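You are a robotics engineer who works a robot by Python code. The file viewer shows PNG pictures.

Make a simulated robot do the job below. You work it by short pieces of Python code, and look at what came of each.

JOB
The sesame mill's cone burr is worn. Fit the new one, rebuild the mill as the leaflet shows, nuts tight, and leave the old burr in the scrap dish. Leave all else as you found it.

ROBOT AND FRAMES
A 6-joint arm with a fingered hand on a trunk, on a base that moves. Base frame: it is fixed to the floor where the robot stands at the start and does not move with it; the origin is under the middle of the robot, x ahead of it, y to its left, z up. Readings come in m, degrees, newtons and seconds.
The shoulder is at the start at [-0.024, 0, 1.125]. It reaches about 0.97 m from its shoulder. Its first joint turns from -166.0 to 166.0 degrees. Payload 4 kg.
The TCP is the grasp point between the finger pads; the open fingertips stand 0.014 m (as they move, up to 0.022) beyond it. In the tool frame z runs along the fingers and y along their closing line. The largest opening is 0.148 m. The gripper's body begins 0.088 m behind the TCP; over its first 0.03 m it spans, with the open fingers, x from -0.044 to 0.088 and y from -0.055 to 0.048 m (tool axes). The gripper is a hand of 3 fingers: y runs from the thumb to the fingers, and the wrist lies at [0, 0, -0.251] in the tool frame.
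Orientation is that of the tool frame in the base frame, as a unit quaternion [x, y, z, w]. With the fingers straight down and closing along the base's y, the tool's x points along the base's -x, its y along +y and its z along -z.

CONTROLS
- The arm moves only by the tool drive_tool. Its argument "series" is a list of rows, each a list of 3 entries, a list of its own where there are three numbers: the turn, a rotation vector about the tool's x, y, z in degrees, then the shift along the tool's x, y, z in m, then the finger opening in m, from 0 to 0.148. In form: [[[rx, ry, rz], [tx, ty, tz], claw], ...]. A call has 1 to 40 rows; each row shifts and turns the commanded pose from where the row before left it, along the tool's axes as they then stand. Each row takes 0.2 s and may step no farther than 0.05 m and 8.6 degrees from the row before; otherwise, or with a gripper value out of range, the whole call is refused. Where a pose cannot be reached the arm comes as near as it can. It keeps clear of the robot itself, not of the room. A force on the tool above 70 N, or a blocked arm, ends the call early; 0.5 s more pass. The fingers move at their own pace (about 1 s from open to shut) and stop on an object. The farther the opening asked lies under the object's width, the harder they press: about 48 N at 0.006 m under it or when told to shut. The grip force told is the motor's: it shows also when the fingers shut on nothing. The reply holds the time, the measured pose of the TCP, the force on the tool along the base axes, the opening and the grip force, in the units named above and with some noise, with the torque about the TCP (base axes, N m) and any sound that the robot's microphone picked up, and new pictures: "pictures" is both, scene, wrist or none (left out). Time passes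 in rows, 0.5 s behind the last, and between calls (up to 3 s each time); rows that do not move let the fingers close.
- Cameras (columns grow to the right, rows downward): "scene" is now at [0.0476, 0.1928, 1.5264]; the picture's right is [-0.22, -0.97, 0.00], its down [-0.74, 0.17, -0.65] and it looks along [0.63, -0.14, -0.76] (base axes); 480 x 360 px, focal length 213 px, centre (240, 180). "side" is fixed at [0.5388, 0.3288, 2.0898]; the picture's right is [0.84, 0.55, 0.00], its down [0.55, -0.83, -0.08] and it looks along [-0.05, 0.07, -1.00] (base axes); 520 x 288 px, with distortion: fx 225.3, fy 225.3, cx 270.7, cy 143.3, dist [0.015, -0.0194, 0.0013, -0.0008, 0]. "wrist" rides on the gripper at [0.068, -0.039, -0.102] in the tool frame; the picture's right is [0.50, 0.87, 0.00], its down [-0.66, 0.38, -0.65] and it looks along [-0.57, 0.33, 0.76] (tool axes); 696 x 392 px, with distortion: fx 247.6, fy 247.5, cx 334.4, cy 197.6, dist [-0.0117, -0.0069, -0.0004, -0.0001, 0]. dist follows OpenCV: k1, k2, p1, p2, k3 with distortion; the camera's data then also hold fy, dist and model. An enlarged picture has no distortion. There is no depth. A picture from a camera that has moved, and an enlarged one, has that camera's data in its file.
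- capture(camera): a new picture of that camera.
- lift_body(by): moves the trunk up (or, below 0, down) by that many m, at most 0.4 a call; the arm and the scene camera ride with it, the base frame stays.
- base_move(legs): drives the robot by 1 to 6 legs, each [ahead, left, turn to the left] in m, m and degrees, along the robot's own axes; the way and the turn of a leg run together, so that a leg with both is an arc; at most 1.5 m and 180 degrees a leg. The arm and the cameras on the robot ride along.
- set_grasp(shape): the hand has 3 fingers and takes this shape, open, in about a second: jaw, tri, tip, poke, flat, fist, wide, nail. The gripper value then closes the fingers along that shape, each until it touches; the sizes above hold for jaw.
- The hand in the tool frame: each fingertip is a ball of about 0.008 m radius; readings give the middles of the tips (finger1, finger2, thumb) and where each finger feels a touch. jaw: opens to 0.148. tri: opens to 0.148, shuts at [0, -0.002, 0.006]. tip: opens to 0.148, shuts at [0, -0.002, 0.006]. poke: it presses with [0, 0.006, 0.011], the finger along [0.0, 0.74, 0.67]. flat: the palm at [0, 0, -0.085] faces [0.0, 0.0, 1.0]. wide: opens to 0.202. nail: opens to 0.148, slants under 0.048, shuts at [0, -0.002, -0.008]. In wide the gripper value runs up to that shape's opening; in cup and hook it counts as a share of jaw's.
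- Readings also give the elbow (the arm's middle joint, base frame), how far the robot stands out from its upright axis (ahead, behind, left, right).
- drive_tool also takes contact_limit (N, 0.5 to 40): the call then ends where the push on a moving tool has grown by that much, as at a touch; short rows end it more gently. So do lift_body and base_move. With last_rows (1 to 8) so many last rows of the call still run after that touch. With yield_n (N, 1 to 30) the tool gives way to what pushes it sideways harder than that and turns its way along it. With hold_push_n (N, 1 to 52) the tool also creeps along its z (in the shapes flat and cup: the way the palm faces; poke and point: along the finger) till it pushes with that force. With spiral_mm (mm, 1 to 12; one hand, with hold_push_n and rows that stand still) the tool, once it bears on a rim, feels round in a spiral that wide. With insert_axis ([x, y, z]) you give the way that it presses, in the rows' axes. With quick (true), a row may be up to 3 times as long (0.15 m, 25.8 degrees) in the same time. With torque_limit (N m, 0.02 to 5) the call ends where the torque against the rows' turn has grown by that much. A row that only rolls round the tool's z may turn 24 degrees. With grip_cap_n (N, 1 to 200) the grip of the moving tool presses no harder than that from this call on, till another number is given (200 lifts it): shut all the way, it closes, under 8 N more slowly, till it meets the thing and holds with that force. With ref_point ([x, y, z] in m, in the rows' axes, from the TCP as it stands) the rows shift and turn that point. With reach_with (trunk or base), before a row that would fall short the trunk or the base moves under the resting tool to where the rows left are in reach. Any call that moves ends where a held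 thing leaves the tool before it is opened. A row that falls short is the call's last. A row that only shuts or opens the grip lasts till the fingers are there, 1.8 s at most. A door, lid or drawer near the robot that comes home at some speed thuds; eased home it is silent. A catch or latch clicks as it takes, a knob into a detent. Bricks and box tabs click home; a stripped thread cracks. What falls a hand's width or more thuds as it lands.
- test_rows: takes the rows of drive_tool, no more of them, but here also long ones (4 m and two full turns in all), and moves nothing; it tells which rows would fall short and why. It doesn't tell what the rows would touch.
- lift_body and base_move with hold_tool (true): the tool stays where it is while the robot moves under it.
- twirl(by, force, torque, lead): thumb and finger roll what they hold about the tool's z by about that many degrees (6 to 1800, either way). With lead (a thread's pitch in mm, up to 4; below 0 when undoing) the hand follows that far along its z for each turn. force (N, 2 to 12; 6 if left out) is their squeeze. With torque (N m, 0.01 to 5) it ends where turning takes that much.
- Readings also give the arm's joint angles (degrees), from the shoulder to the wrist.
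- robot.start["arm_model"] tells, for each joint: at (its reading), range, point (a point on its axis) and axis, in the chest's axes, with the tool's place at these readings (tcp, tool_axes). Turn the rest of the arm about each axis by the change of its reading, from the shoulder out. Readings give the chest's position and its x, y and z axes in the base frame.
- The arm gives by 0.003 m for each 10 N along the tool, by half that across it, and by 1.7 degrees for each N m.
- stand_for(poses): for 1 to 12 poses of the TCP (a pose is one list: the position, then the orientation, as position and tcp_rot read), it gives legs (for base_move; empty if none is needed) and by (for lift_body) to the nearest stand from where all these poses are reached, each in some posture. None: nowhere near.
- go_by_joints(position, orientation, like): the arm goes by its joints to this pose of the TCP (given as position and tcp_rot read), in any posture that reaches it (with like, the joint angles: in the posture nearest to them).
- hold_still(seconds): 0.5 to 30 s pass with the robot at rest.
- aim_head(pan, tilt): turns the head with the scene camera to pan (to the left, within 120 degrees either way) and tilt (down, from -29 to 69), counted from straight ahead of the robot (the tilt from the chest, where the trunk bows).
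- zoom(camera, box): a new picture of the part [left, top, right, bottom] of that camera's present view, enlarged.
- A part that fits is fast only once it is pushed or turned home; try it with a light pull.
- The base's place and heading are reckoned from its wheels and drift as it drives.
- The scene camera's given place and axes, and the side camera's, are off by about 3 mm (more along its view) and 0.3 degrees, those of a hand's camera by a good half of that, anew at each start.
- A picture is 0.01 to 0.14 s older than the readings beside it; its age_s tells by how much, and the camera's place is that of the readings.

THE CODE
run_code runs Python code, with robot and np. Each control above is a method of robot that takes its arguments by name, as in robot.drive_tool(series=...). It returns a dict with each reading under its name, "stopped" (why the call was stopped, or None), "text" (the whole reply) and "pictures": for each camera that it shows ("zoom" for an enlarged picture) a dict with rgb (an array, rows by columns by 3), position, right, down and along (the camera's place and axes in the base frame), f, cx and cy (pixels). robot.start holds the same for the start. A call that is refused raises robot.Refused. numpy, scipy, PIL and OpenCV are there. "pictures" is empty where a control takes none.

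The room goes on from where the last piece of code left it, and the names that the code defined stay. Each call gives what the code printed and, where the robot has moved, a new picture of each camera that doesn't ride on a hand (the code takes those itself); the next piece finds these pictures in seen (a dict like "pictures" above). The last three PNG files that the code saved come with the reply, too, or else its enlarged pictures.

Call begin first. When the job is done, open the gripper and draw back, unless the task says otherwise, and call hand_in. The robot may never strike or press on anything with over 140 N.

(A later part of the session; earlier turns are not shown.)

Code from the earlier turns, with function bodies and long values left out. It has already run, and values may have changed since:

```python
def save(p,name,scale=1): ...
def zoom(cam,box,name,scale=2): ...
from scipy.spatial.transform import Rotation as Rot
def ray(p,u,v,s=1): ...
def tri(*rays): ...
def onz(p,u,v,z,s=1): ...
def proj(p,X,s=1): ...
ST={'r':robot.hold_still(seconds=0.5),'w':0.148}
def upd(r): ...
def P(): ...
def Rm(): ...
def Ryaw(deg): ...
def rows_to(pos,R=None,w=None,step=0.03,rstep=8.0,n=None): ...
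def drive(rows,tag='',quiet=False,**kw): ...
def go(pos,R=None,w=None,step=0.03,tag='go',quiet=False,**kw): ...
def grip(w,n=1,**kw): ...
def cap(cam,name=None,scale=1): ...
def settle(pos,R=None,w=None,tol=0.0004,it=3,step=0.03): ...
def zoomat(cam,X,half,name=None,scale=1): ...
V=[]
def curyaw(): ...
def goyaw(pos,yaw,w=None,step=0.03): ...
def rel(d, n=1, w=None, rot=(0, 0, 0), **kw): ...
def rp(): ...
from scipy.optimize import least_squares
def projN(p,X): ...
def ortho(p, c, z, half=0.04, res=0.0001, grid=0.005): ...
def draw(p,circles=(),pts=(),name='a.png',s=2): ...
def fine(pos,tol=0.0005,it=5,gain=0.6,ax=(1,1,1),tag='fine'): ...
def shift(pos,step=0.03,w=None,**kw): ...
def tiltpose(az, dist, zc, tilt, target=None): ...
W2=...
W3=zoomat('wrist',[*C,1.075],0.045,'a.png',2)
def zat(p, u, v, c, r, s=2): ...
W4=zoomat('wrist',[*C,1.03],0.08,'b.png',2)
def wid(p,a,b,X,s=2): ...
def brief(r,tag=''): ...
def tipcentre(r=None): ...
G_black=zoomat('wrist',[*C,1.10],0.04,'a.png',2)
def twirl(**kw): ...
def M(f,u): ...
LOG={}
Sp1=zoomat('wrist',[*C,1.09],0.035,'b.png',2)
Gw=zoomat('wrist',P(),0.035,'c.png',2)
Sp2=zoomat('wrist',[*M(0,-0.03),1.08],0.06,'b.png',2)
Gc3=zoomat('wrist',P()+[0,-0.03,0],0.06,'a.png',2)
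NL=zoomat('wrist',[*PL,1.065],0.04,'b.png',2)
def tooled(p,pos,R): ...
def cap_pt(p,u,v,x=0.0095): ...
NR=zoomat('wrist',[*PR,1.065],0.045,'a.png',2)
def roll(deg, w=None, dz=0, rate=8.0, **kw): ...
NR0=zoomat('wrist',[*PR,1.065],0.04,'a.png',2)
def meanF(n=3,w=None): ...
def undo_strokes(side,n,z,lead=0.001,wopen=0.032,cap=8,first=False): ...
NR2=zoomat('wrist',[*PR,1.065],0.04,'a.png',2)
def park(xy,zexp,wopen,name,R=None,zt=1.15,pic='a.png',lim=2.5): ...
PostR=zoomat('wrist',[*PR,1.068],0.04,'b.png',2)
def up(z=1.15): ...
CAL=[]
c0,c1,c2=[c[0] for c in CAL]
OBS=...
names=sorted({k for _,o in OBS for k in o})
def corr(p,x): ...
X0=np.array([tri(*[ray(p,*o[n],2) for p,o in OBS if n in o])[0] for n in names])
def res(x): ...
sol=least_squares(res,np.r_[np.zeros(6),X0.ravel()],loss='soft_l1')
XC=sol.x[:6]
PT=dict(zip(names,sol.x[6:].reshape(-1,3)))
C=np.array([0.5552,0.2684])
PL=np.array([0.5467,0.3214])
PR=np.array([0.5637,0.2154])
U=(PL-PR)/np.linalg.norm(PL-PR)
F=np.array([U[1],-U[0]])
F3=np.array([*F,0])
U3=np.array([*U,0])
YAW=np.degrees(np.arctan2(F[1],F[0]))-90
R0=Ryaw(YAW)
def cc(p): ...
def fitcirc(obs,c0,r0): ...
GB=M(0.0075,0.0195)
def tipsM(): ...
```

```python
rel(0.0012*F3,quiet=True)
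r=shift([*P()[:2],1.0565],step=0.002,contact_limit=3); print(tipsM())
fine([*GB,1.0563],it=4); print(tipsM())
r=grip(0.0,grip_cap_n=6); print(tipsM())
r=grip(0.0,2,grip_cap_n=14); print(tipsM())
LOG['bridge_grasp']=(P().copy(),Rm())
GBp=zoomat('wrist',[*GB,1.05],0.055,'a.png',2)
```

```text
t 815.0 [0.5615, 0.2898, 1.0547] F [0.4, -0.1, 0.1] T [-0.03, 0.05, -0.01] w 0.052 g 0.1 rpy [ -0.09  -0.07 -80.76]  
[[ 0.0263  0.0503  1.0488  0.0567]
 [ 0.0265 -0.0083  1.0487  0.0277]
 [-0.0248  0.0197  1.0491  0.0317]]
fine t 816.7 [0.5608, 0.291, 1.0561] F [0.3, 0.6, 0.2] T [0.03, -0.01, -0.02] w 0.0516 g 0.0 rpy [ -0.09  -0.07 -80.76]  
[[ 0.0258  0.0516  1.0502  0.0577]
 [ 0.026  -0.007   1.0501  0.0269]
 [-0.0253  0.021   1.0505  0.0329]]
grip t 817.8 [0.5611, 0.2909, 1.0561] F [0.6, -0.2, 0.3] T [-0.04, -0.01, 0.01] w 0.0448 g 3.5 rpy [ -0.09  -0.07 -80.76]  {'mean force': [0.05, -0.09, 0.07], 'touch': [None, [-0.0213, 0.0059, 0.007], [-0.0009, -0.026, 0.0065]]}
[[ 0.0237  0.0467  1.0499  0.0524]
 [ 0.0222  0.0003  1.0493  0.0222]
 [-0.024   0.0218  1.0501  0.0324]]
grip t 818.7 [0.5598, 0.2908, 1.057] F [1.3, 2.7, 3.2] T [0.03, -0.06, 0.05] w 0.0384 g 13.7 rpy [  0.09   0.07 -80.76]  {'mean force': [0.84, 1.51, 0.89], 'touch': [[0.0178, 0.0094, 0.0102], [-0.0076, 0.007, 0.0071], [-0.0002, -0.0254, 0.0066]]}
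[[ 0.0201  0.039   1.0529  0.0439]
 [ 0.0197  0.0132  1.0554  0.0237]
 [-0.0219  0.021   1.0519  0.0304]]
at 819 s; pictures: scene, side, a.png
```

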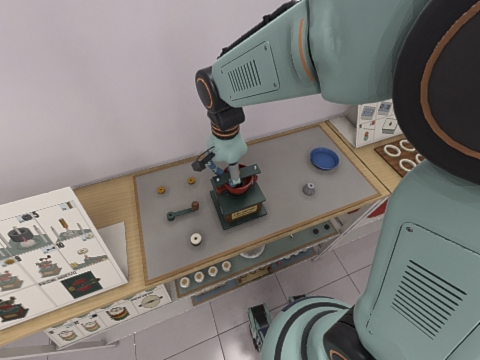

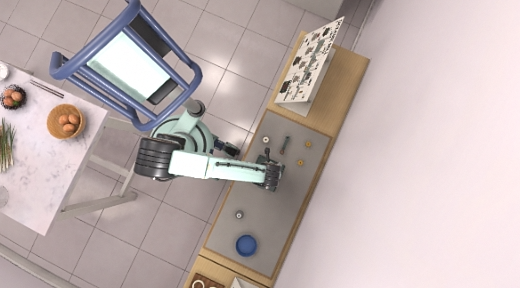

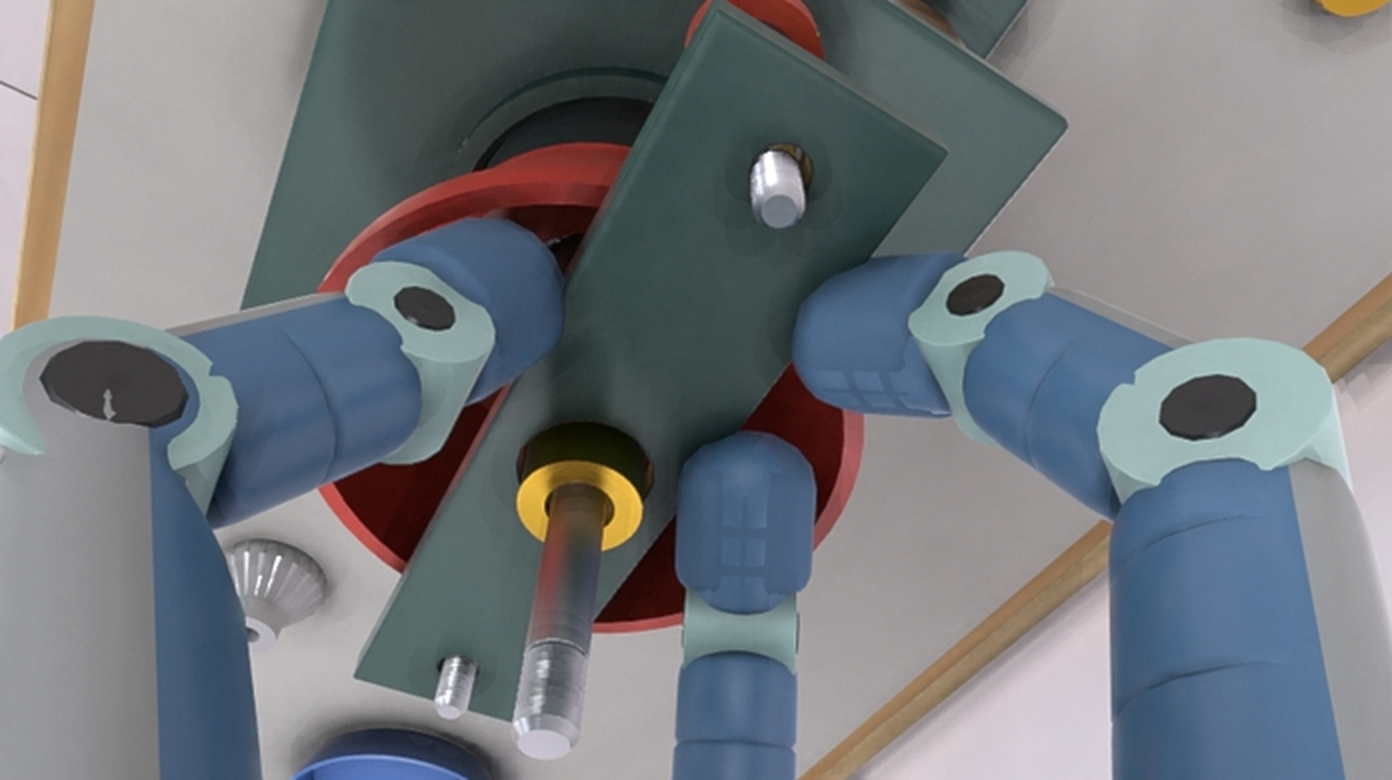

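```python
grip(0.051,2); print(tipsM())
GB=M(0.0085,0.0215)
fine([*GB,1.0548],it=6); print(tipsM())
for i in range(3):
    r=grip(0.040,3,grip_cap_n=7); print(tipsM())
GBp=zoomat('wrist',[*GB,1.05],0.055,'a.png',2)
```

```text
grip t 821.0 [0.5598, 0.2907, 1.057] F [-0.2, -0.1, 0.4] T [0.03, 0.01, 0.0] w 0.0528 g 0.1 rpy [ -0.09  -0.07 -80.76]  {'mean force': [0.76, 0.24, 0.57]}
[[ 0.0253  0.0505  1.0519  0.0565]
 [ 0.0253 -0.008   1.0516  0.0266]
 [-0.0256  0.021   1.0511  0.0331]]
fine t 823.5 [0.5602, 0.2908, 1.0545] F [0.9, -0.3, 0.8] T [-0.03, 0.01, 0.02] w 0.0515 g 0.0 rpy [ -0.09  -0.07 -80.76]  {'touch': [None, None, [0.0048, -0.0398, 0.0091]]}
[[ 0.0257  0.0506  1.0494  0.0567]
 [ 0.0257 -0.0079  1.0491  0.0269]
 [-0.0237  0.0215  1.0487  0.032 ]]
grip t 824.8 [0.559, 0.2903, 1.0554] F [-0.1, -0.1, -0.1] T [0.01, 0.0, 0.01] w 0.0423 g 6.5 rpy [ -0.07   0.09 -80.76]  {'mean force': [0.23, -0.05, 0.28], 'touch': [[0.0215, 0.0097, 0.0055], [-0.0213, 0.0078, 0.0042], [-0.0005, -0.0233, 0.0055]]}
[[ 0.0227  0.0438  1.0518  0.0493]
 [ 0.0226 -0.0007  1.0508  0.0226]
 [-0.0215  0.0207  1.0487  0.0298]]
grip t 825.5 [0.5591, 0.2903, 1.0553] F [0.8, -0.2, 0.8] T [0.04, -0.02, -0.01] w 0.0429 g 6.8 rpy [ -0.07   0.09 -80.76]  {'mean force': [0.41, 0.15, 0.18], 'touch': [[0.0214, 0.0091, 0.005], [-0.022, 0.0077, 0.0045], [-0.0001, -0.024, 0.0064]]}
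[[ 0.0205  0.0427  1.0511  0.0474]
 [ 0.0213 -0.0011  1.0516  0.0213]
 [-0.0214  0.0206  1.0486  0.0297]]
grip t 826.2 [0.5593, 0.2904, 1.0554] F [1.3, 1.2, 0.1] T [0.03, 0.0, 0.01] w 0.0429 g 7.2 rpy [ -0.07   0.09 -80.76]  {'mean force': [0.78, 0.58, -0.06], 'touch': [[0.0209, 0.0096, 0.0044], [-0.0218, 0.0083, 0.0037], [0.0001, -0.0241, 0.0058]]}
[[ 0.0219  0.0432  1.0505  0.0484]
 [ 0.0215 -0.001   1.0517  0.0215]
 [-0.0212  0.0207  1.0487  0.0296]]
at 826 s; pictures: scene, side, a.png
```

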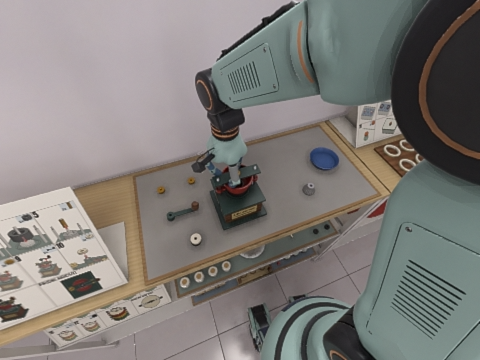

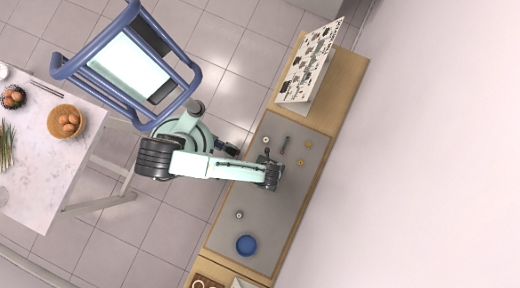

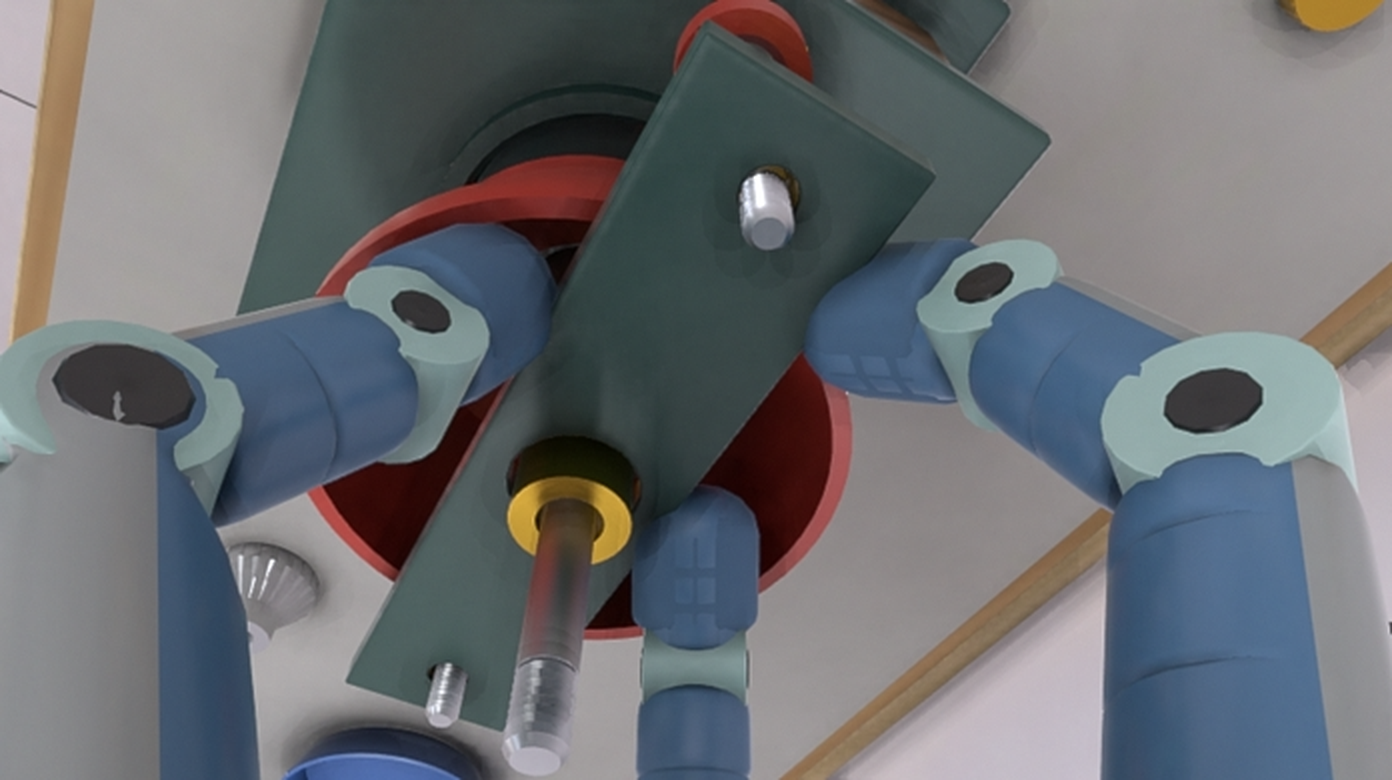

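```python
LOG['bridge_grasp']=(P().copy(),Rm())
r=rel([0,0,0.006],4,contact_limit=6); print(tipsM())
brief(upd(robot.hold_still(seconds=2))); print(tipsM())
GBp2=zoomat('wrist',P()-[0,0,0.005],0.055,'a.png',2)
brief(upd(robot.hold_still(seconds=4))); print(tipsM())
GBp3=zoomat('wrist',P()-[0,0,0.005],0.055,'b.png',2)
zoomat('scene',[*C,1.06],0.06,'c.png',2)
```

```text
t 827.4 [0.5581, 0.2898, 1.0615] F [-0.1, 0.0, -1.3] T [0.03, -0.02, -0.01] w 0.0422 g 6.7 rpy [  0.09   0.07 -80.76]  {'touch': [[0.0227, 0.0075, 0.0049], [-0.0216, 0.008, 0.0055], [0.0006, -0.0234, 0.0058]]}
[[ 0.0206  0.0428  1.0567  0.0475]
 [ 0.0204 -0.0023  1.0564  0.0205]
 [-0.0236  0.0208  1.0551  0.0315]]
 t 829.4 [0.5581, 0.2898, 1.0614] F [0.7, 0.4, -1.7] T [0.03, -0.02, -0.02] w 0.0428 g 7.2 rpy [ -0.07   0.09 -80.76]  {'mean force': [0.34, 0.07, -1.58], 'touch': [[0.0219, 0.0076, 0.0052], [-0.022, 0.0083, 0.0053], [-0.0009, -0.0243, 0.006]]}
[[ 0.019   0.0421  1.0562  0.0462]
 [ 0.0204 -0.0023  1.0562  0.0205]
 [-0.0237  0.0208  1.055   0.0315]]
 t 833.4 [0.5581, 0.2898, 1.0614] F [0.6, -1.0, -1.2] T [0.03, -0.01, 0.03] w 0.0428 g 7.1 rpy [ -0.07   0.09 -80.76]  {'mean force': [0.24, 0.17, -1.54], 'touch': [[0.0221, 0.0078, 0.0051], [-0.0221, 0.0079, 0.005], [0.0005, -0.0241, 0.0063]]}
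[[ 0.019   0.0421  1.0562  0.0462]
 [ 0.0204 -0.0023  1.0562  0.0205]
 [-0.0237  0.0208  1.055   0.0315]]
at 833 s; pictures: scene, side, a.png, b.png, c.png
```

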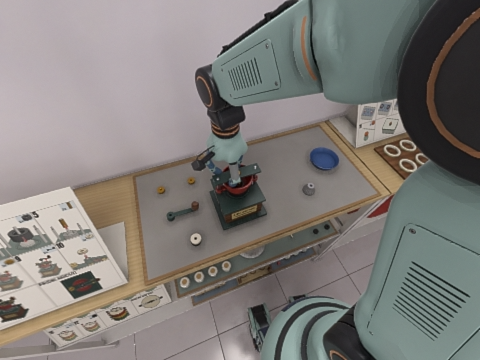

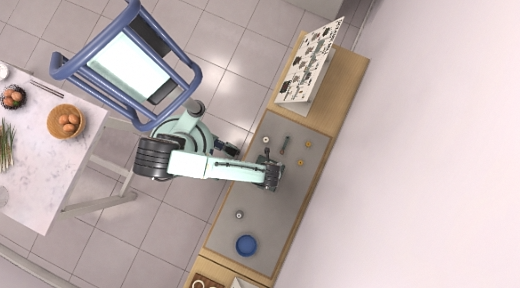

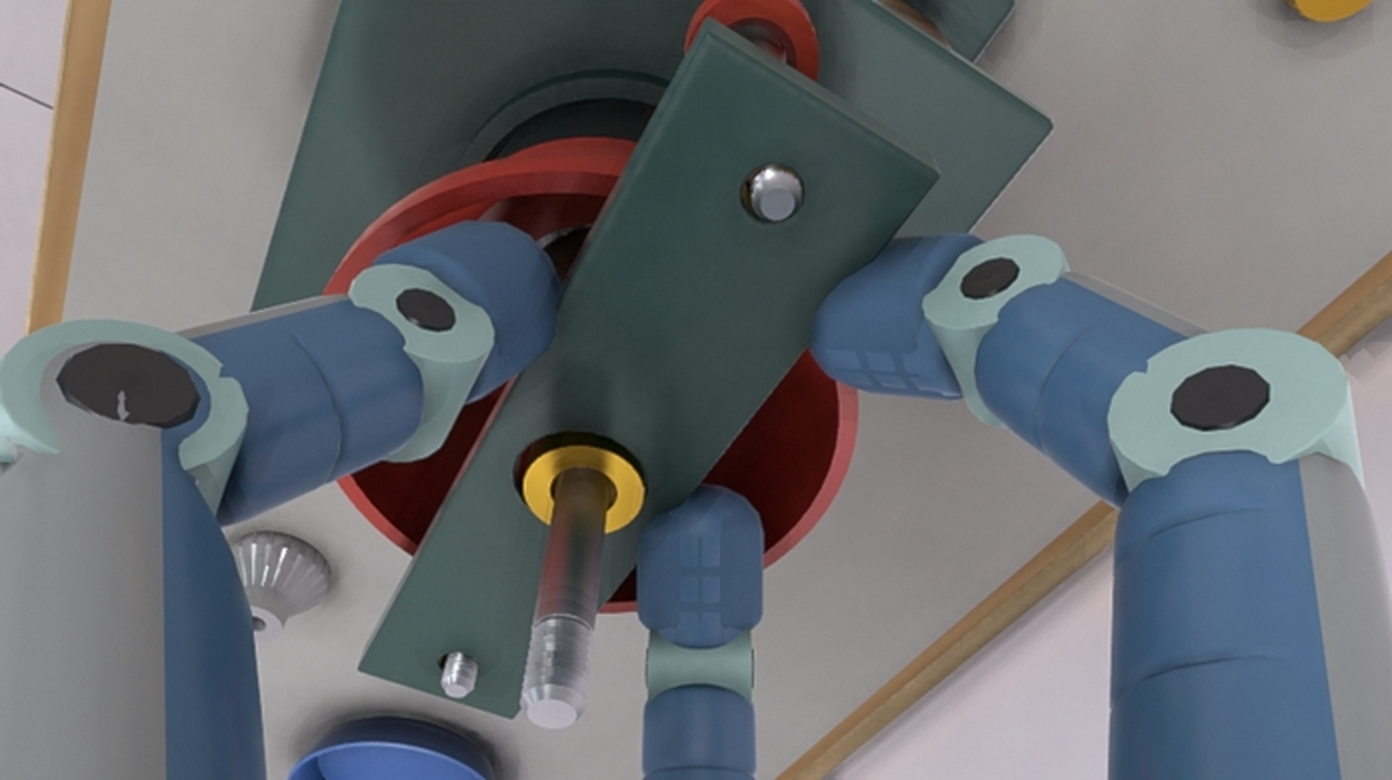

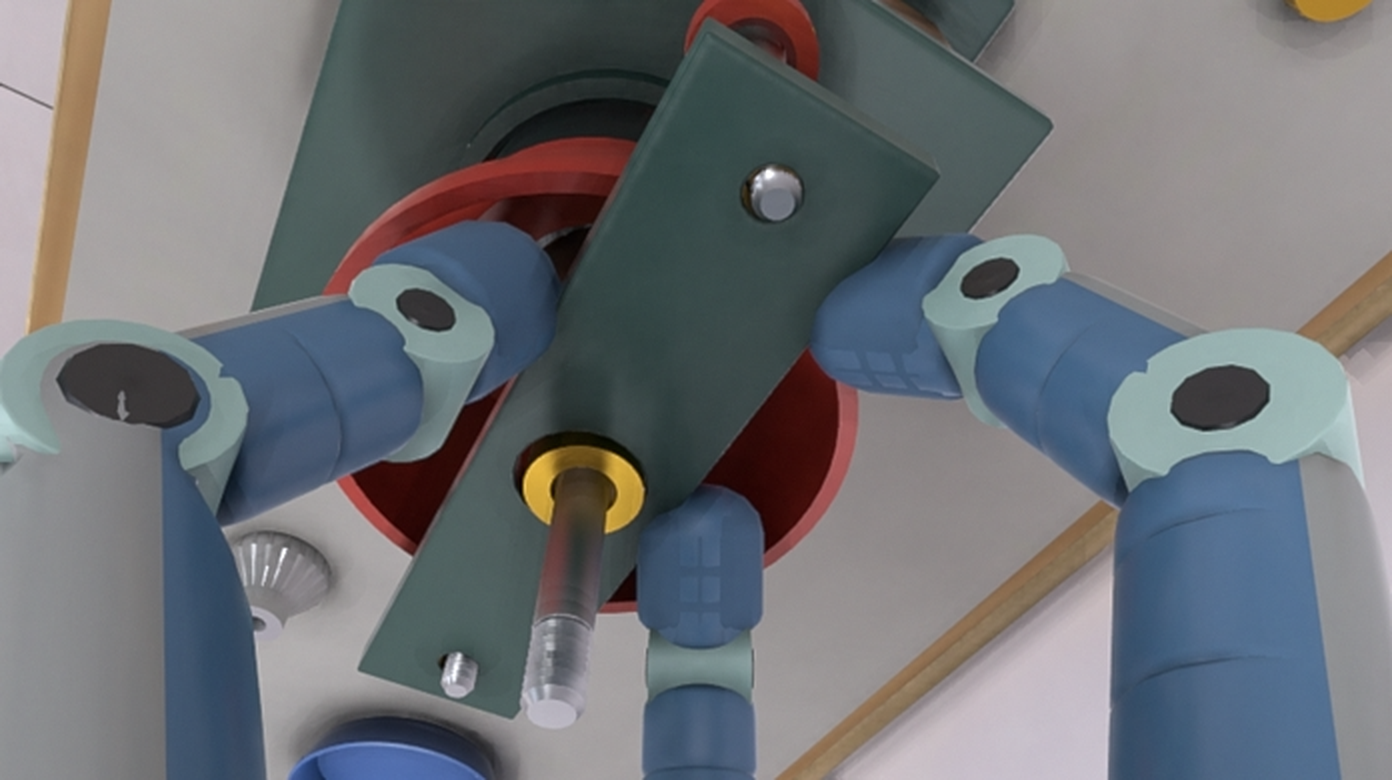

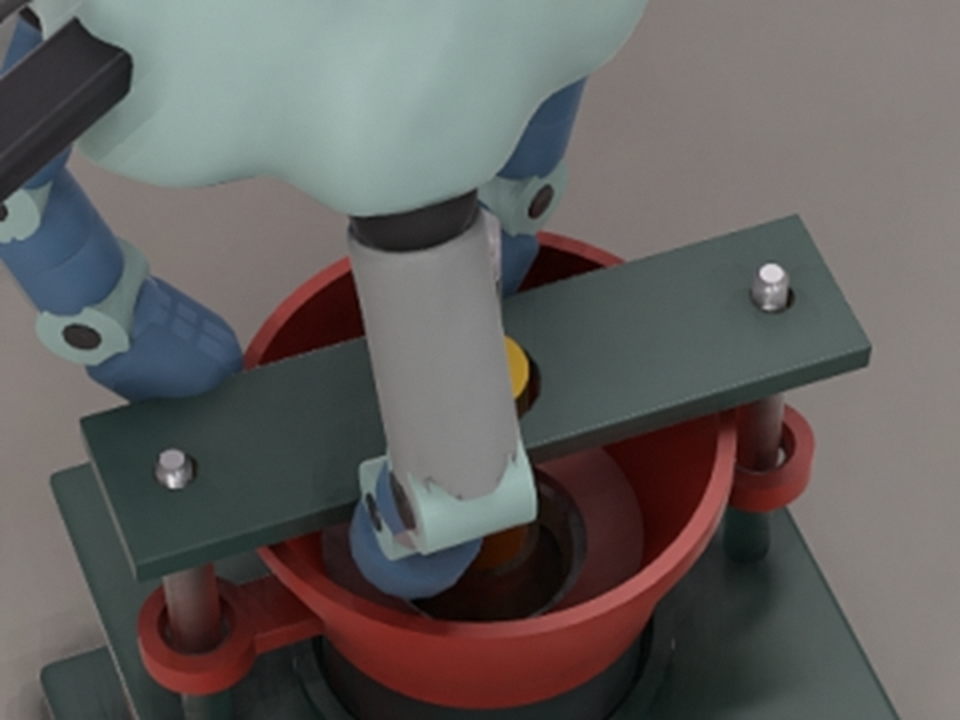

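```python
r=rel([0,0,0.012],6,contact_limit=5)
if not r['stopped']:
    r=rel([0,0,0.06],15,contact_limit=5)
    brief(upd(robot.hold_still(seconds=1)))
    HB=zoomat('wrist',P()-[0,0,0.005],0.055,'a.png',2)
    zoomat('scene',[*C,1.10],0.07,'b.png',2)
    print(LOG['nutR'][2],LOG['nutL'][2])
```

```text
t 835.1 [0.5604, 0.2899, 1.074] F [0.3, -0.8, -0.7] T [0.02, 0.03, 0.04] w 0.042 g 6.2 rpy [  0.09   0.07 -80.76]  {'touch': [[0.0199, 0.0096, 0.0044], [-0.0199, 0.0083, 0.0114], [0.0001, -0.0236, 0.0064]]}
 t 836.4 [0.5608, 0.2892, 1.0875] F [0.2, 0.3, 0.1] T [0.01, -0.03, 0.01] w 0.0397 g 0.0 rpy [ -0.09  -0.07 -80.76] STOP: stopped in row 5: the held thing left the tool; the commanded pose is now the measured one 
 t 837.4 [0.5606, 0.2892, 1.0875] F [-0.5, -0.6, -0.9] T [-0.01, 0.03, -0.04] w 0.0397 g 0.1 rpy [ -0.09  -0.07 -80.76]  {'mean force': [-0.37, -0.17, 0.18]}
(array([-0.0009, -0.0007,  0.0058]), np.float64(0.017855465476347976), array([0.6742, 0.4121, 0.8977])) (array([ 0.0003, -0.0027,  0.0061]), np.float64(0.017865508608826037), array([0.6545, 0.5179, 0.8989]))
at 837 s; pictures: scene, side, a.png, b.png
```

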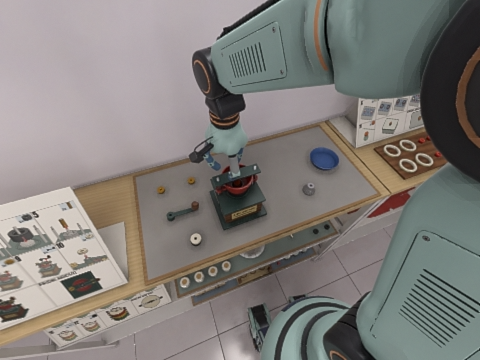

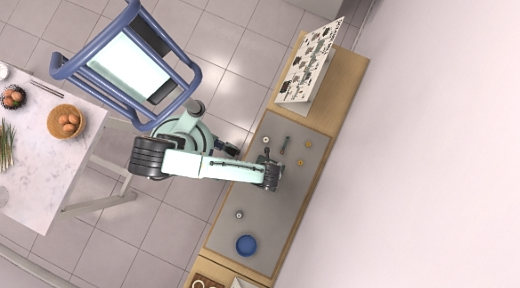

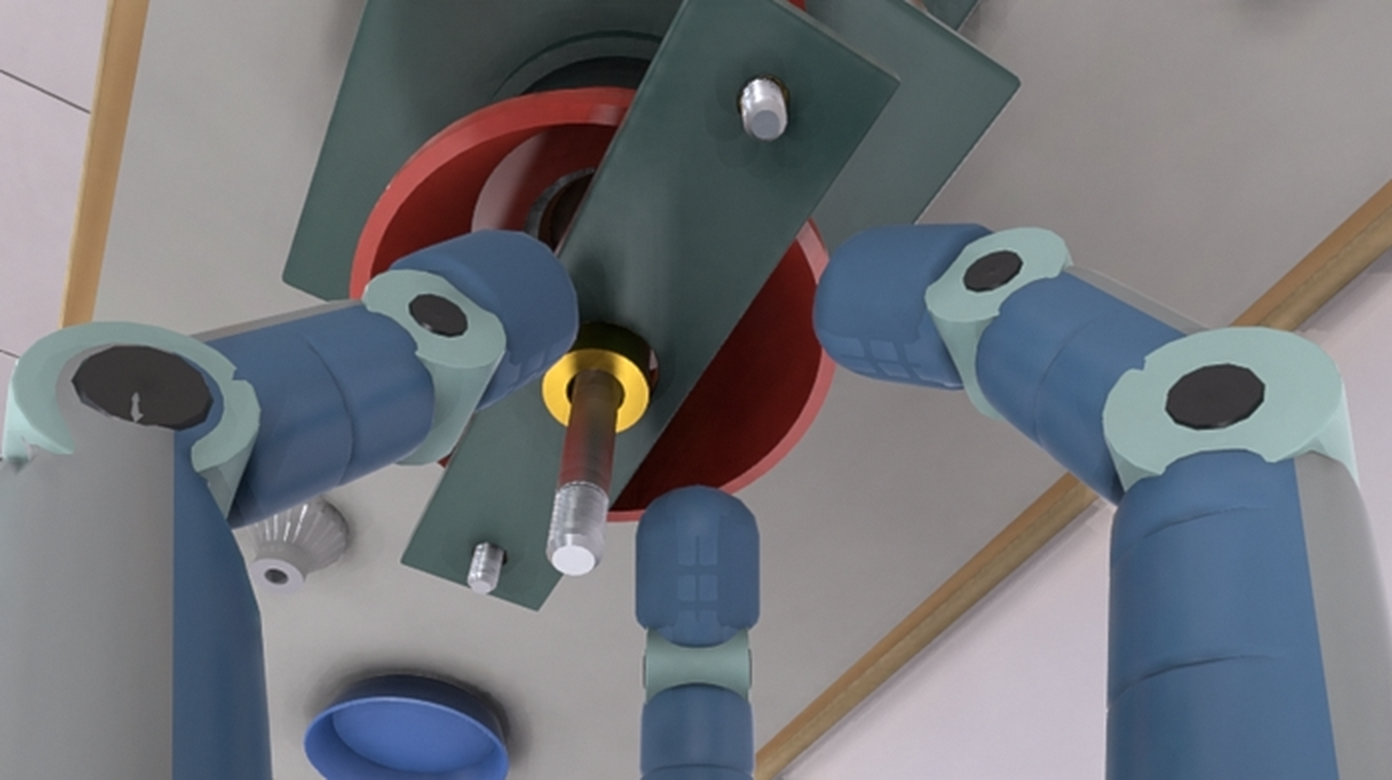

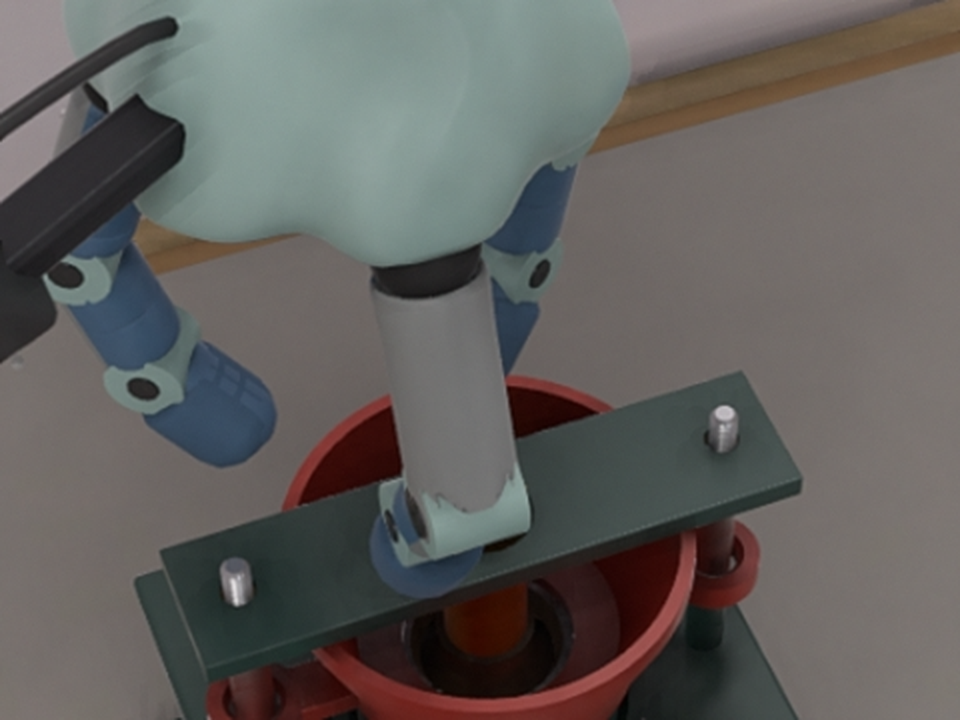

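```python
GB=M(0.0072,0.0)
grip(0.05,quiet=True)
shift([*GB,1.085],step=0.01,quiet=True,contact_limit=3)
fine([*GB,1.068],it=6); 
r=shift([*GB,1.061],step=0.002,contact_limit=3); fine([*GB,1.0607],it=4); print(tipsM())
r=grip(0.041,3,grip_cap_n=3); print(tipsM())
for i in range(5):
    r=rel([0,0,-0.0017],1); print(tipsM())
    if r['contact_force'][2]>9: break
GBp=zoomat('wrist',[*GB,1.05],0.055,'a.png',2)
```

```text
fine t 842.1 [0.5622, 0.2684, 1.0683] F [0.1, -0.1, 0.0] T [0.03, 0.03, 0.01] w 0.0502 g 0.1 rpy [  0.     0.   -80.83]  
 t 843.3 [0.5613, 0.2722, 1.061] F [1.1, -0.1, 1.1] T [0.02, -0.05, 0.01] w 0.0503 g 0.1 rpy [  0.09   0.07 -80.83]  {'touch': [[0.0261, 0.0213, 0.0154], None, None]}
fine t 844.7 [0.5624, 0.2694, 1.0601] F [0.9, 0.4, -0.1] T [-0.02, -0.02, -0.01] w 0.0503 g 0.0 rpy [ -0.07   0.09 -80.83]  
[[ 0.0228  0.028   1.0544  0.0361]
 [ 0.0239 -0.0282  1.0535  0.037 ]
 [-0.0243 -0.0002  1.0546  0.0243]]
grip t 845.9 [0.5618, 0.2698, 1.0597] F [1.0, 0.5, 0.6] T [-0.01, -0.06, 0.02] w 0.044 g 3.4 rpy [ -0.07   0.09 -80.83]  {'mean force': [0.17, 0.1, 0.54], 'touch': [[0.0226, 0.0084, 0.0087], [-0.0225, 0.0093, 0.0089], [0.0004, -0.0226, 0.0087]]}
[[ 0.0212  0.0239  1.0545  0.0319]
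 [ 0.0213 -0.0224  1.0546  0.0309]
 [-0.0221  0.0003  1.0543  0.0221]]
 t 846.6 [0.5619, 0.2703, 1.0593] F [0.1, -1.4, 1.9] T [-0.01, 0.02, 0.04] w 0.044 g 3.1 rpy [  0.     0.   -80.83]  {'touch': [[0.0225, 0.0075, 0.008], [-0.0232, 0.0098, 0.009], [-0.0002, -0.0239, 0.0076]]}
[[ 0.0219  0.0227  1.0558  0.0316]
 [ 0.0213 -0.0223  1.0547  0.0308]
 [-0.0219  0.0008  1.0539  0.0219]]
 t 847.1 [0.5627, 0.2697, 1.0597] F [0.6, 0.0, 5.0] T [-0.01, 0.02, -0.03] w 0.0441 g 3.8 rpy [ -0.07   0.09 -80.83]  {'touch': [[0.0216, 0.0082, 0.0071], [-0.0216, 0.0091, 0.0072], [-0.0002, -0.0241, 0.0065]]}
[[ 0.0211  0.0222  1.0561  0.0306]
 [ 0.0217 -0.0222  1.0542  0.031 ]
 [-0.0212  0.0001  1.0543  0.0212]]
 t 847.6 [0.562, 0.2702, 1.0573] F [1.4, 0.3, 3.8] T [0.01, 0.02, 0.0] w 0.0445 g 2.6 rpy [  0.     0.   -80.83]  {'touch': [[0.0213, 0.0082, 0.0049], [-0.0218, 0.0075, 0.005], [0.0005, -0.0244, 0.0048]]}
[[ 0.0212  0.0228  1.0533  0.0311]
 [ 0.0211 -0.0216  1.0519  0.0302]
 [-0.0239  0.0003  1.0523  0.0239]]
 t 848.1 [0.5631, 0.2709, 1.0552] F [0.9, 0.4, 1.9] T [0.0, 0.01, -0.01] w 0.0445 g 2.9 rpy [  0.     0.   -80.83]  {'touch': [[0.0217, 0.0083, 0.0045], [-0.022, 0.0081, 0.0048], [-0.0006, -0.024, 0.0043]]}
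[[ 0.0224  0.0233  1.0512  0.0323]
 [ 0.0223 -0.0211  1.0498  0.0307]
 [-0.0227  0.0008  1.0502  0.0227]]
 t 848.5 [0.5633, 0.2696, 1.0552] F [0.8, -0.5, 3.8] T [-0.01, 0.03, 0.04] w 0.0445 g 3.2 rpy [  0.     0.   -80.83]  {'touch': [[0.0232, 0.0108, 0.0046], [-0.0218, 0.0094, 0.005], [0.0005, -0.0246, 0.0048]]}
[[ 0.0224  0.022   1.0512  0.0314]
 [ 0.0223 -0.0224  1.0498  0.0316]
 [-0.0227 -0.0005  1.0502  0.0227]]
at 849 s; pictures: scene, side, a.png
```

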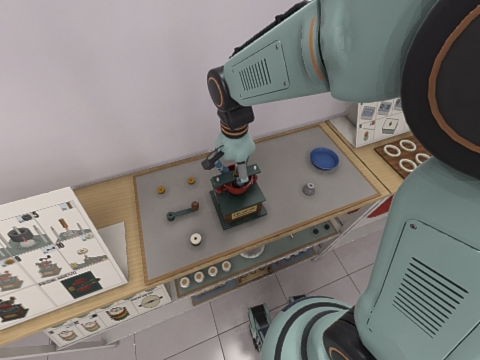

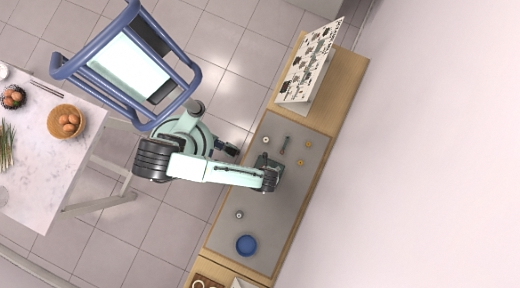

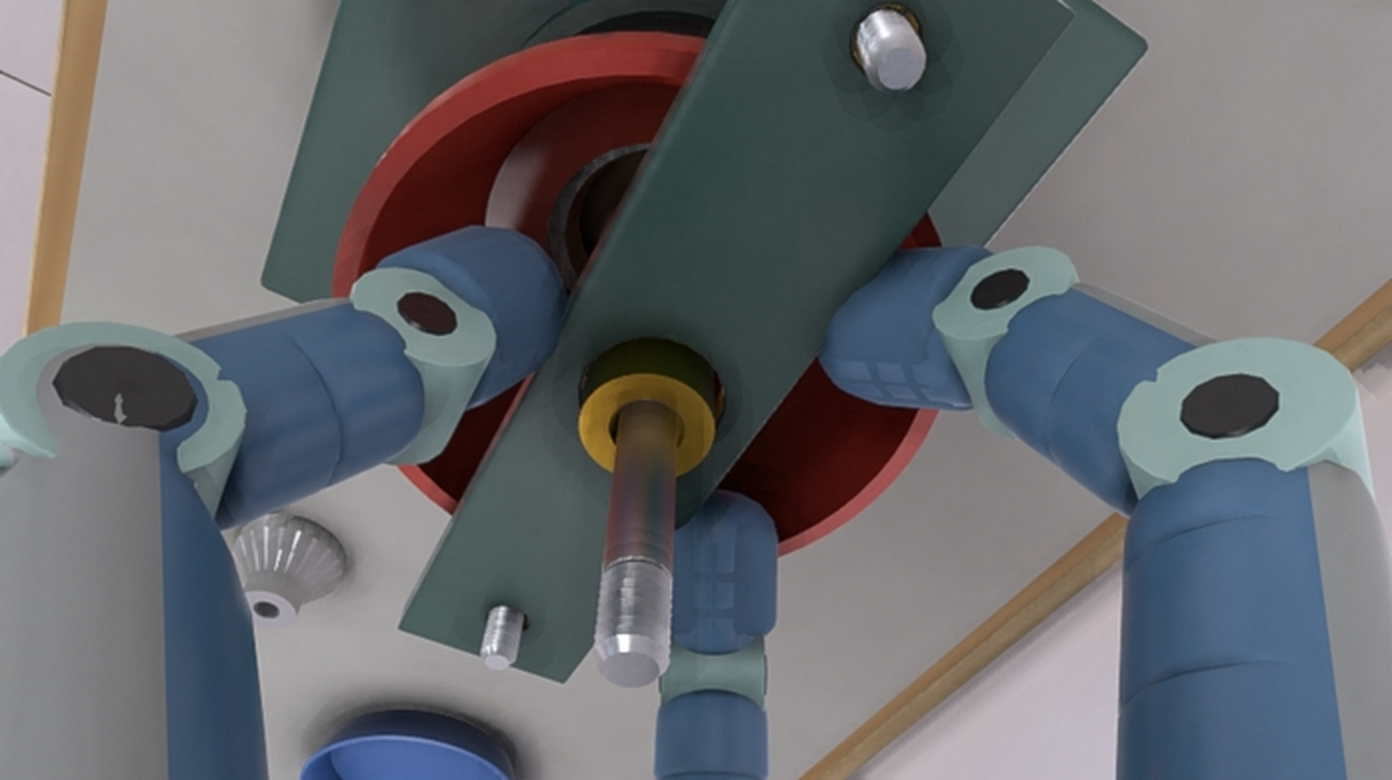

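```python
for i in range(4):
    r=rel([0,0,-0.0012],1); T=tipsM(); print(T)
    if r['contact_force'][2]>9 or T[:,2].mean()<1.0468: break
print(meanF())
rel([0,0,0.0008],1)
r=grip(0.036,4,grip_cap_n=9); print(tipsM())
r=grip(0.036,4,grip_cap_n=8); print(tipsM())
GBp=zoomat('wrist',P()-[0,0,0.005],0.055,'a.png',2)
LOG['bridge_grasp']=(P().copy(),Rm())
```

```text
t 849.0 [0.5634, 0.2696, 1.0547] F [-0.6, -0.6, 5.5] T [0.02, 0.0, 0.0] w 0.0447 g 2.9 rpy [  0.09   0.07 -80.83]  {'touch': [[0.0231, 0.0131, 0.0061], [-0.0242, 0.0116, 0.006], [0.0008, -0.0237, 0.0058]]}
[[ 0.022   0.0214  1.0508  0.0307]
 [ 0.0229 -0.0217  1.051   0.0316]
 [-0.0226 -0.0005  1.0497  0.0226]]
 t 849.4 [0.5635, 0.2707, 1.0519] F [1.1, 0.2, 7.2] T [0.01, -0.04, -0.01] w 0.0447 g 2.8 rpy [  0.16  -0.01 -80.76]  {'touch': [[0.0242, 0.013, 0.0056], [-0.0252, 0.0138, 0.0051], [0.0001, -0.0245, 0.0043]]}
[[ 0.0222  0.0225  1.048   0.0316]
 [ 0.0228 -0.0195  1.0481  0.03  ]
 [-0.0223  0.0005  1.0468  0.0223]]
 t 850.0 [0.5627, 0.2702, 1.0517] F [0.1, -1.0, 6.7] T [0.02, -0.08, 0.0] w 0.0444 g 2.8 rpy [  0.25   0.06 -80.76]  {'touch': [[0.0249, 0.0133, 0.0049], [-0.0251, 0.014, 0.0049], [0.0005, -0.0242, 0.0046]]}
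[[ 0.0214  0.0198  1.0477  0.0291]
 [ 0.022  -0.0199  1.0479  0.0296]
 [-0.0218  0.0012  1.0452  0.0218]]
 t 850.4 [0.5627, 0.2698, 1.0517] F [0.0, 1.7, 8.4] T [0.03, -0.08, -0.02] w 0.0433 g 3.0 rpy [  0.25   0.06 -80.76]  {'touch': [[0.0246, 0.014, 0.0052], [-0.0245, 0.0134, 0.0057], [-0.0002, -0.024, 0.0047]]}
[[ 0.0213  0.0209  1.0484  0.0299]
 [ 0.0214 -0.0193  1.048   0.0288]
 [-0.0218  0.0008  1.0452  0.0219]]
[0.39 1.18 7.87]
 t 851.5 [0.5633, 0.2685, 1.0515] F [0.2, 0.7, 4.9] T [-0.03, -0.08, -0.02] w 0.0435 g 2.4 rpy [  0.24  -0.1  -80.76]  {'touch': [[0.0245, 0.0133, 0.0059], [-0.0247, 0.0142, 0.0053], [0.0005, -0.0241, 0.0054]]}
grip t 852.6 [0.5642, 0.2701, 1.0487] F [2.1, 0.4, 0.1] T [0.0, -0.09, -0.02] w 0.0397 g 8.6 rpy [  0.16  -0.01 -80.76]  {'mean force': [1.04, 0.72, 3.14], 'touch': [[0.0168, 0.0064, 0.0018], [-0.0191, 0.0074, 0.0018], [0.0002, -0.0244, -0.0036]]}
[[ 0.0205  0.0171  1.0448  0.0267]
 [ 0.0207 -0.0177  1.0454  0.0273]
 [-0.0167 -0.0004  1.0434  0.0167]]
grip t 854.0 [0.5637, 0.2702, 1.0482] F [1.3, -0.8, -0.3] T [0.05, -0.04, 0.0] w 0.0375 g 7.8 rpy [  0.07  -0.09 -80.76]  {'mean force': [0.95, 0.25, -0.18], 'touch': [[0.0148, 0.0072, 0.0019], [-0.0148, 0.0073, 0.002], [0.0002, -0.0257, -0.0045]]}
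[[ 0.0221  0.0148  1.0449  0.0266]
 [ 0.0222 -0.0141  1.0444  0.0263]
 [-0.0172 -0.0002  1.043   0.0172]]
at 854 s; pictures: scene, side, a.png
```

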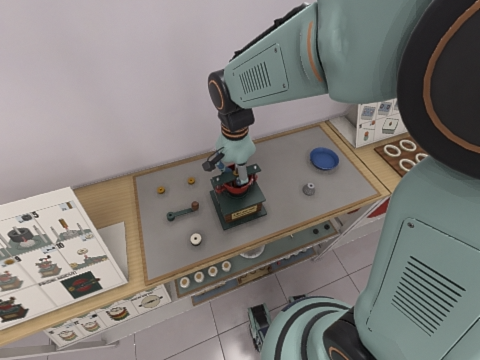

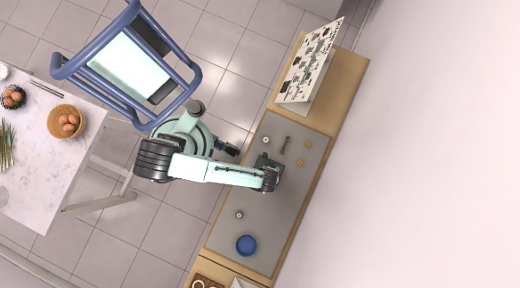

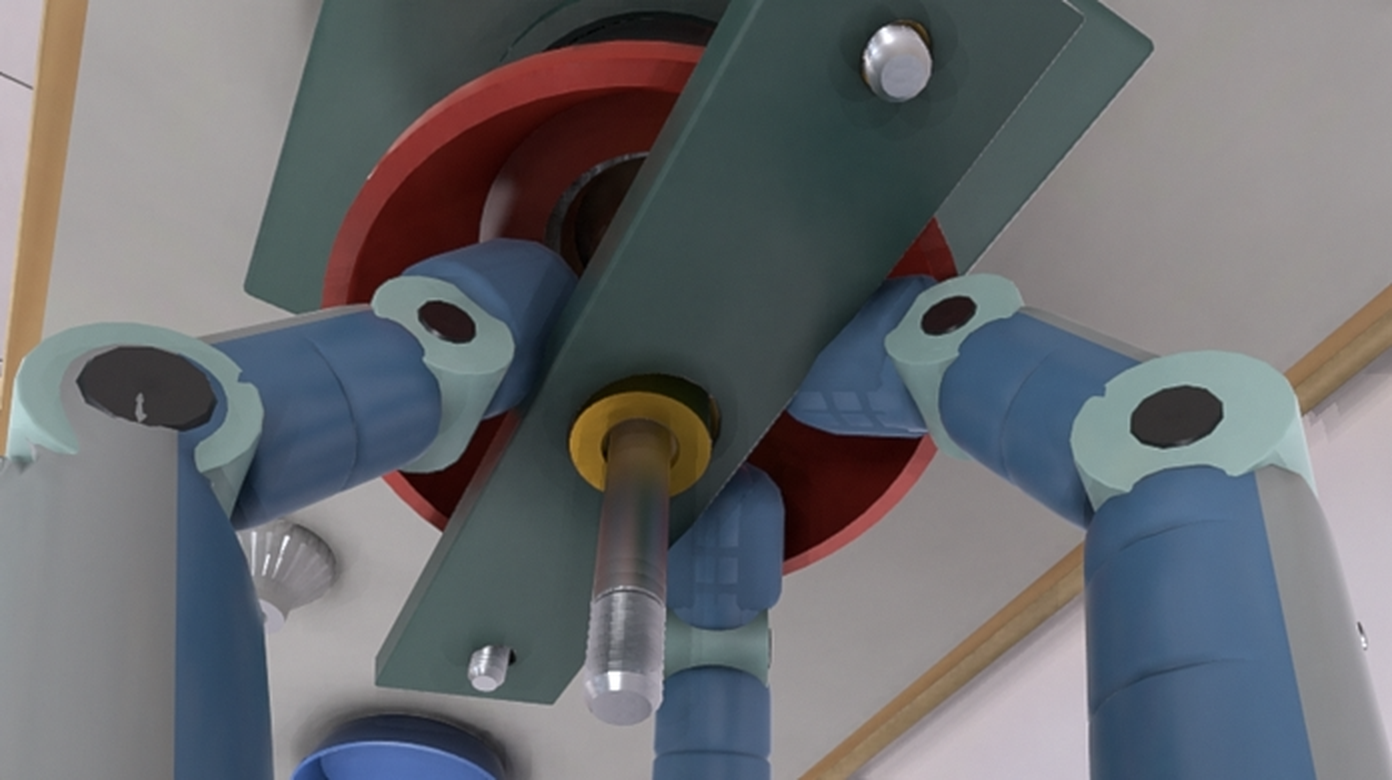

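```python
grip(0.0455,3); print(tipsM())
Rb=Rot.from_rotvec(np.radians(1.5)*U3)*R0
go([*GB,1.0535],Rb,step=0.002); fine([*GB,1.0535],it=4); print(tipsM())
r=grip(0.038,4,grip_cap_n=5); print(tipsM())
r=grip(0.036,4,grip_cap_n=8); print(tipsM())
GBp=zoomat('wrist',P()-[0,0,0.005],0.055,'a.png',2)
```

```text
grip t 855.7 [0.5623, 0.2686, 1.0524] F [-1.8, -0.3, 7.8] T [0.01, -0.19, -0.02] w 0.0453 g 0.0 rpy [  0.41   0.05 -80.83]  {'mean force': [-0.06, -0.14, 3.32], 'touch': [[0.0298, 0.0167, 0.0075], [-0.0295, 0.0172, 0.0069], None]}
[[ 0.0213  0.0218  1.0484  0.0305]
 [ 0.022  -0.0251  1.0477  0.0334]
 [-0.0246 -0.0016  1.0455  0.0247]]
go t 856.4 [0.5626, 0.2702, 1.0558] F [-1.3, 0.8, 10.4] T [0.03, -0.21, -0.02] w 0.0455 g 0.1 rpy [ -1.45   0.12 -80.83]  {'touch': [[0.03, 0.017, 0.0078], [-0.0308, 0.0164, 0.0079], [-0.0001, -0.0237, 0.0063]]}
fine t 858.7 [0.5618, 0.2697, 1.0554] F [-4.3, 0.6, 21.4] T [0.19, -0.35, 0.02] w 0.0462 g 0.1 rpy [ -1.02   0.49 -80.67]  {'touch': [[0.031, 0.0179, 0.0079], [-0.0307, 0.0174, 0.0078], [0.0001, -0.0236, 0.0057]]}
[[ 0.0219  0.0263  1.0494  0.0343]
 [ 0.0214 -0.0249  1.0498  0.0328]
 [-0.0251 -0.0004  1.0493  0.0251]]
grip t 859.7 [0.5639, 0.2694, 1.0489] F [1.4, 0.3, 11.2] T [-0.02, -0.24, -0.02] w 0.0426 g 4.3 rpy [ -1.45   0.12 -80.76]  {'mean force': [-1.07, 0.19, 14.91], 'touch': [[0.0263, 0.0146, 0.0037], [-0.0244, 0.014, 0.0039], [-0.0001, -0.0247, 0.0039]]}
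[[ 0.0209  0.0194  1.0444  0.0285]
 [ 0.0215 -0.0207  1.0445  0.0298]
 [-0.0223 -0.0004  1.0435  0.0223]]
grip t 860.9 [0.5638, 0.2687, 1.0502] F [2.8, -1.2, 9.9] T [-0.01, -0.26, 0.0] w 0.0422 g 8.6 rpy [ -1.22   0.02 -80.83]  {'mean force': [1.76, -0.38, 9.91], 'touch': [[0.024, 0.0118, 0.0031], [-0.0235, 0.0132, 0.0027], [0.0001, -0.025, 0.0028]]}
[[ 0.0202  0.0187  1.0464  0.0276]
 [ 0.0205 -0.02    1.0458  0.0286]
 [-0.0225 -0.001   1.0447  0.0225]]
at 861 s; pictures: scene, side, a.png
```

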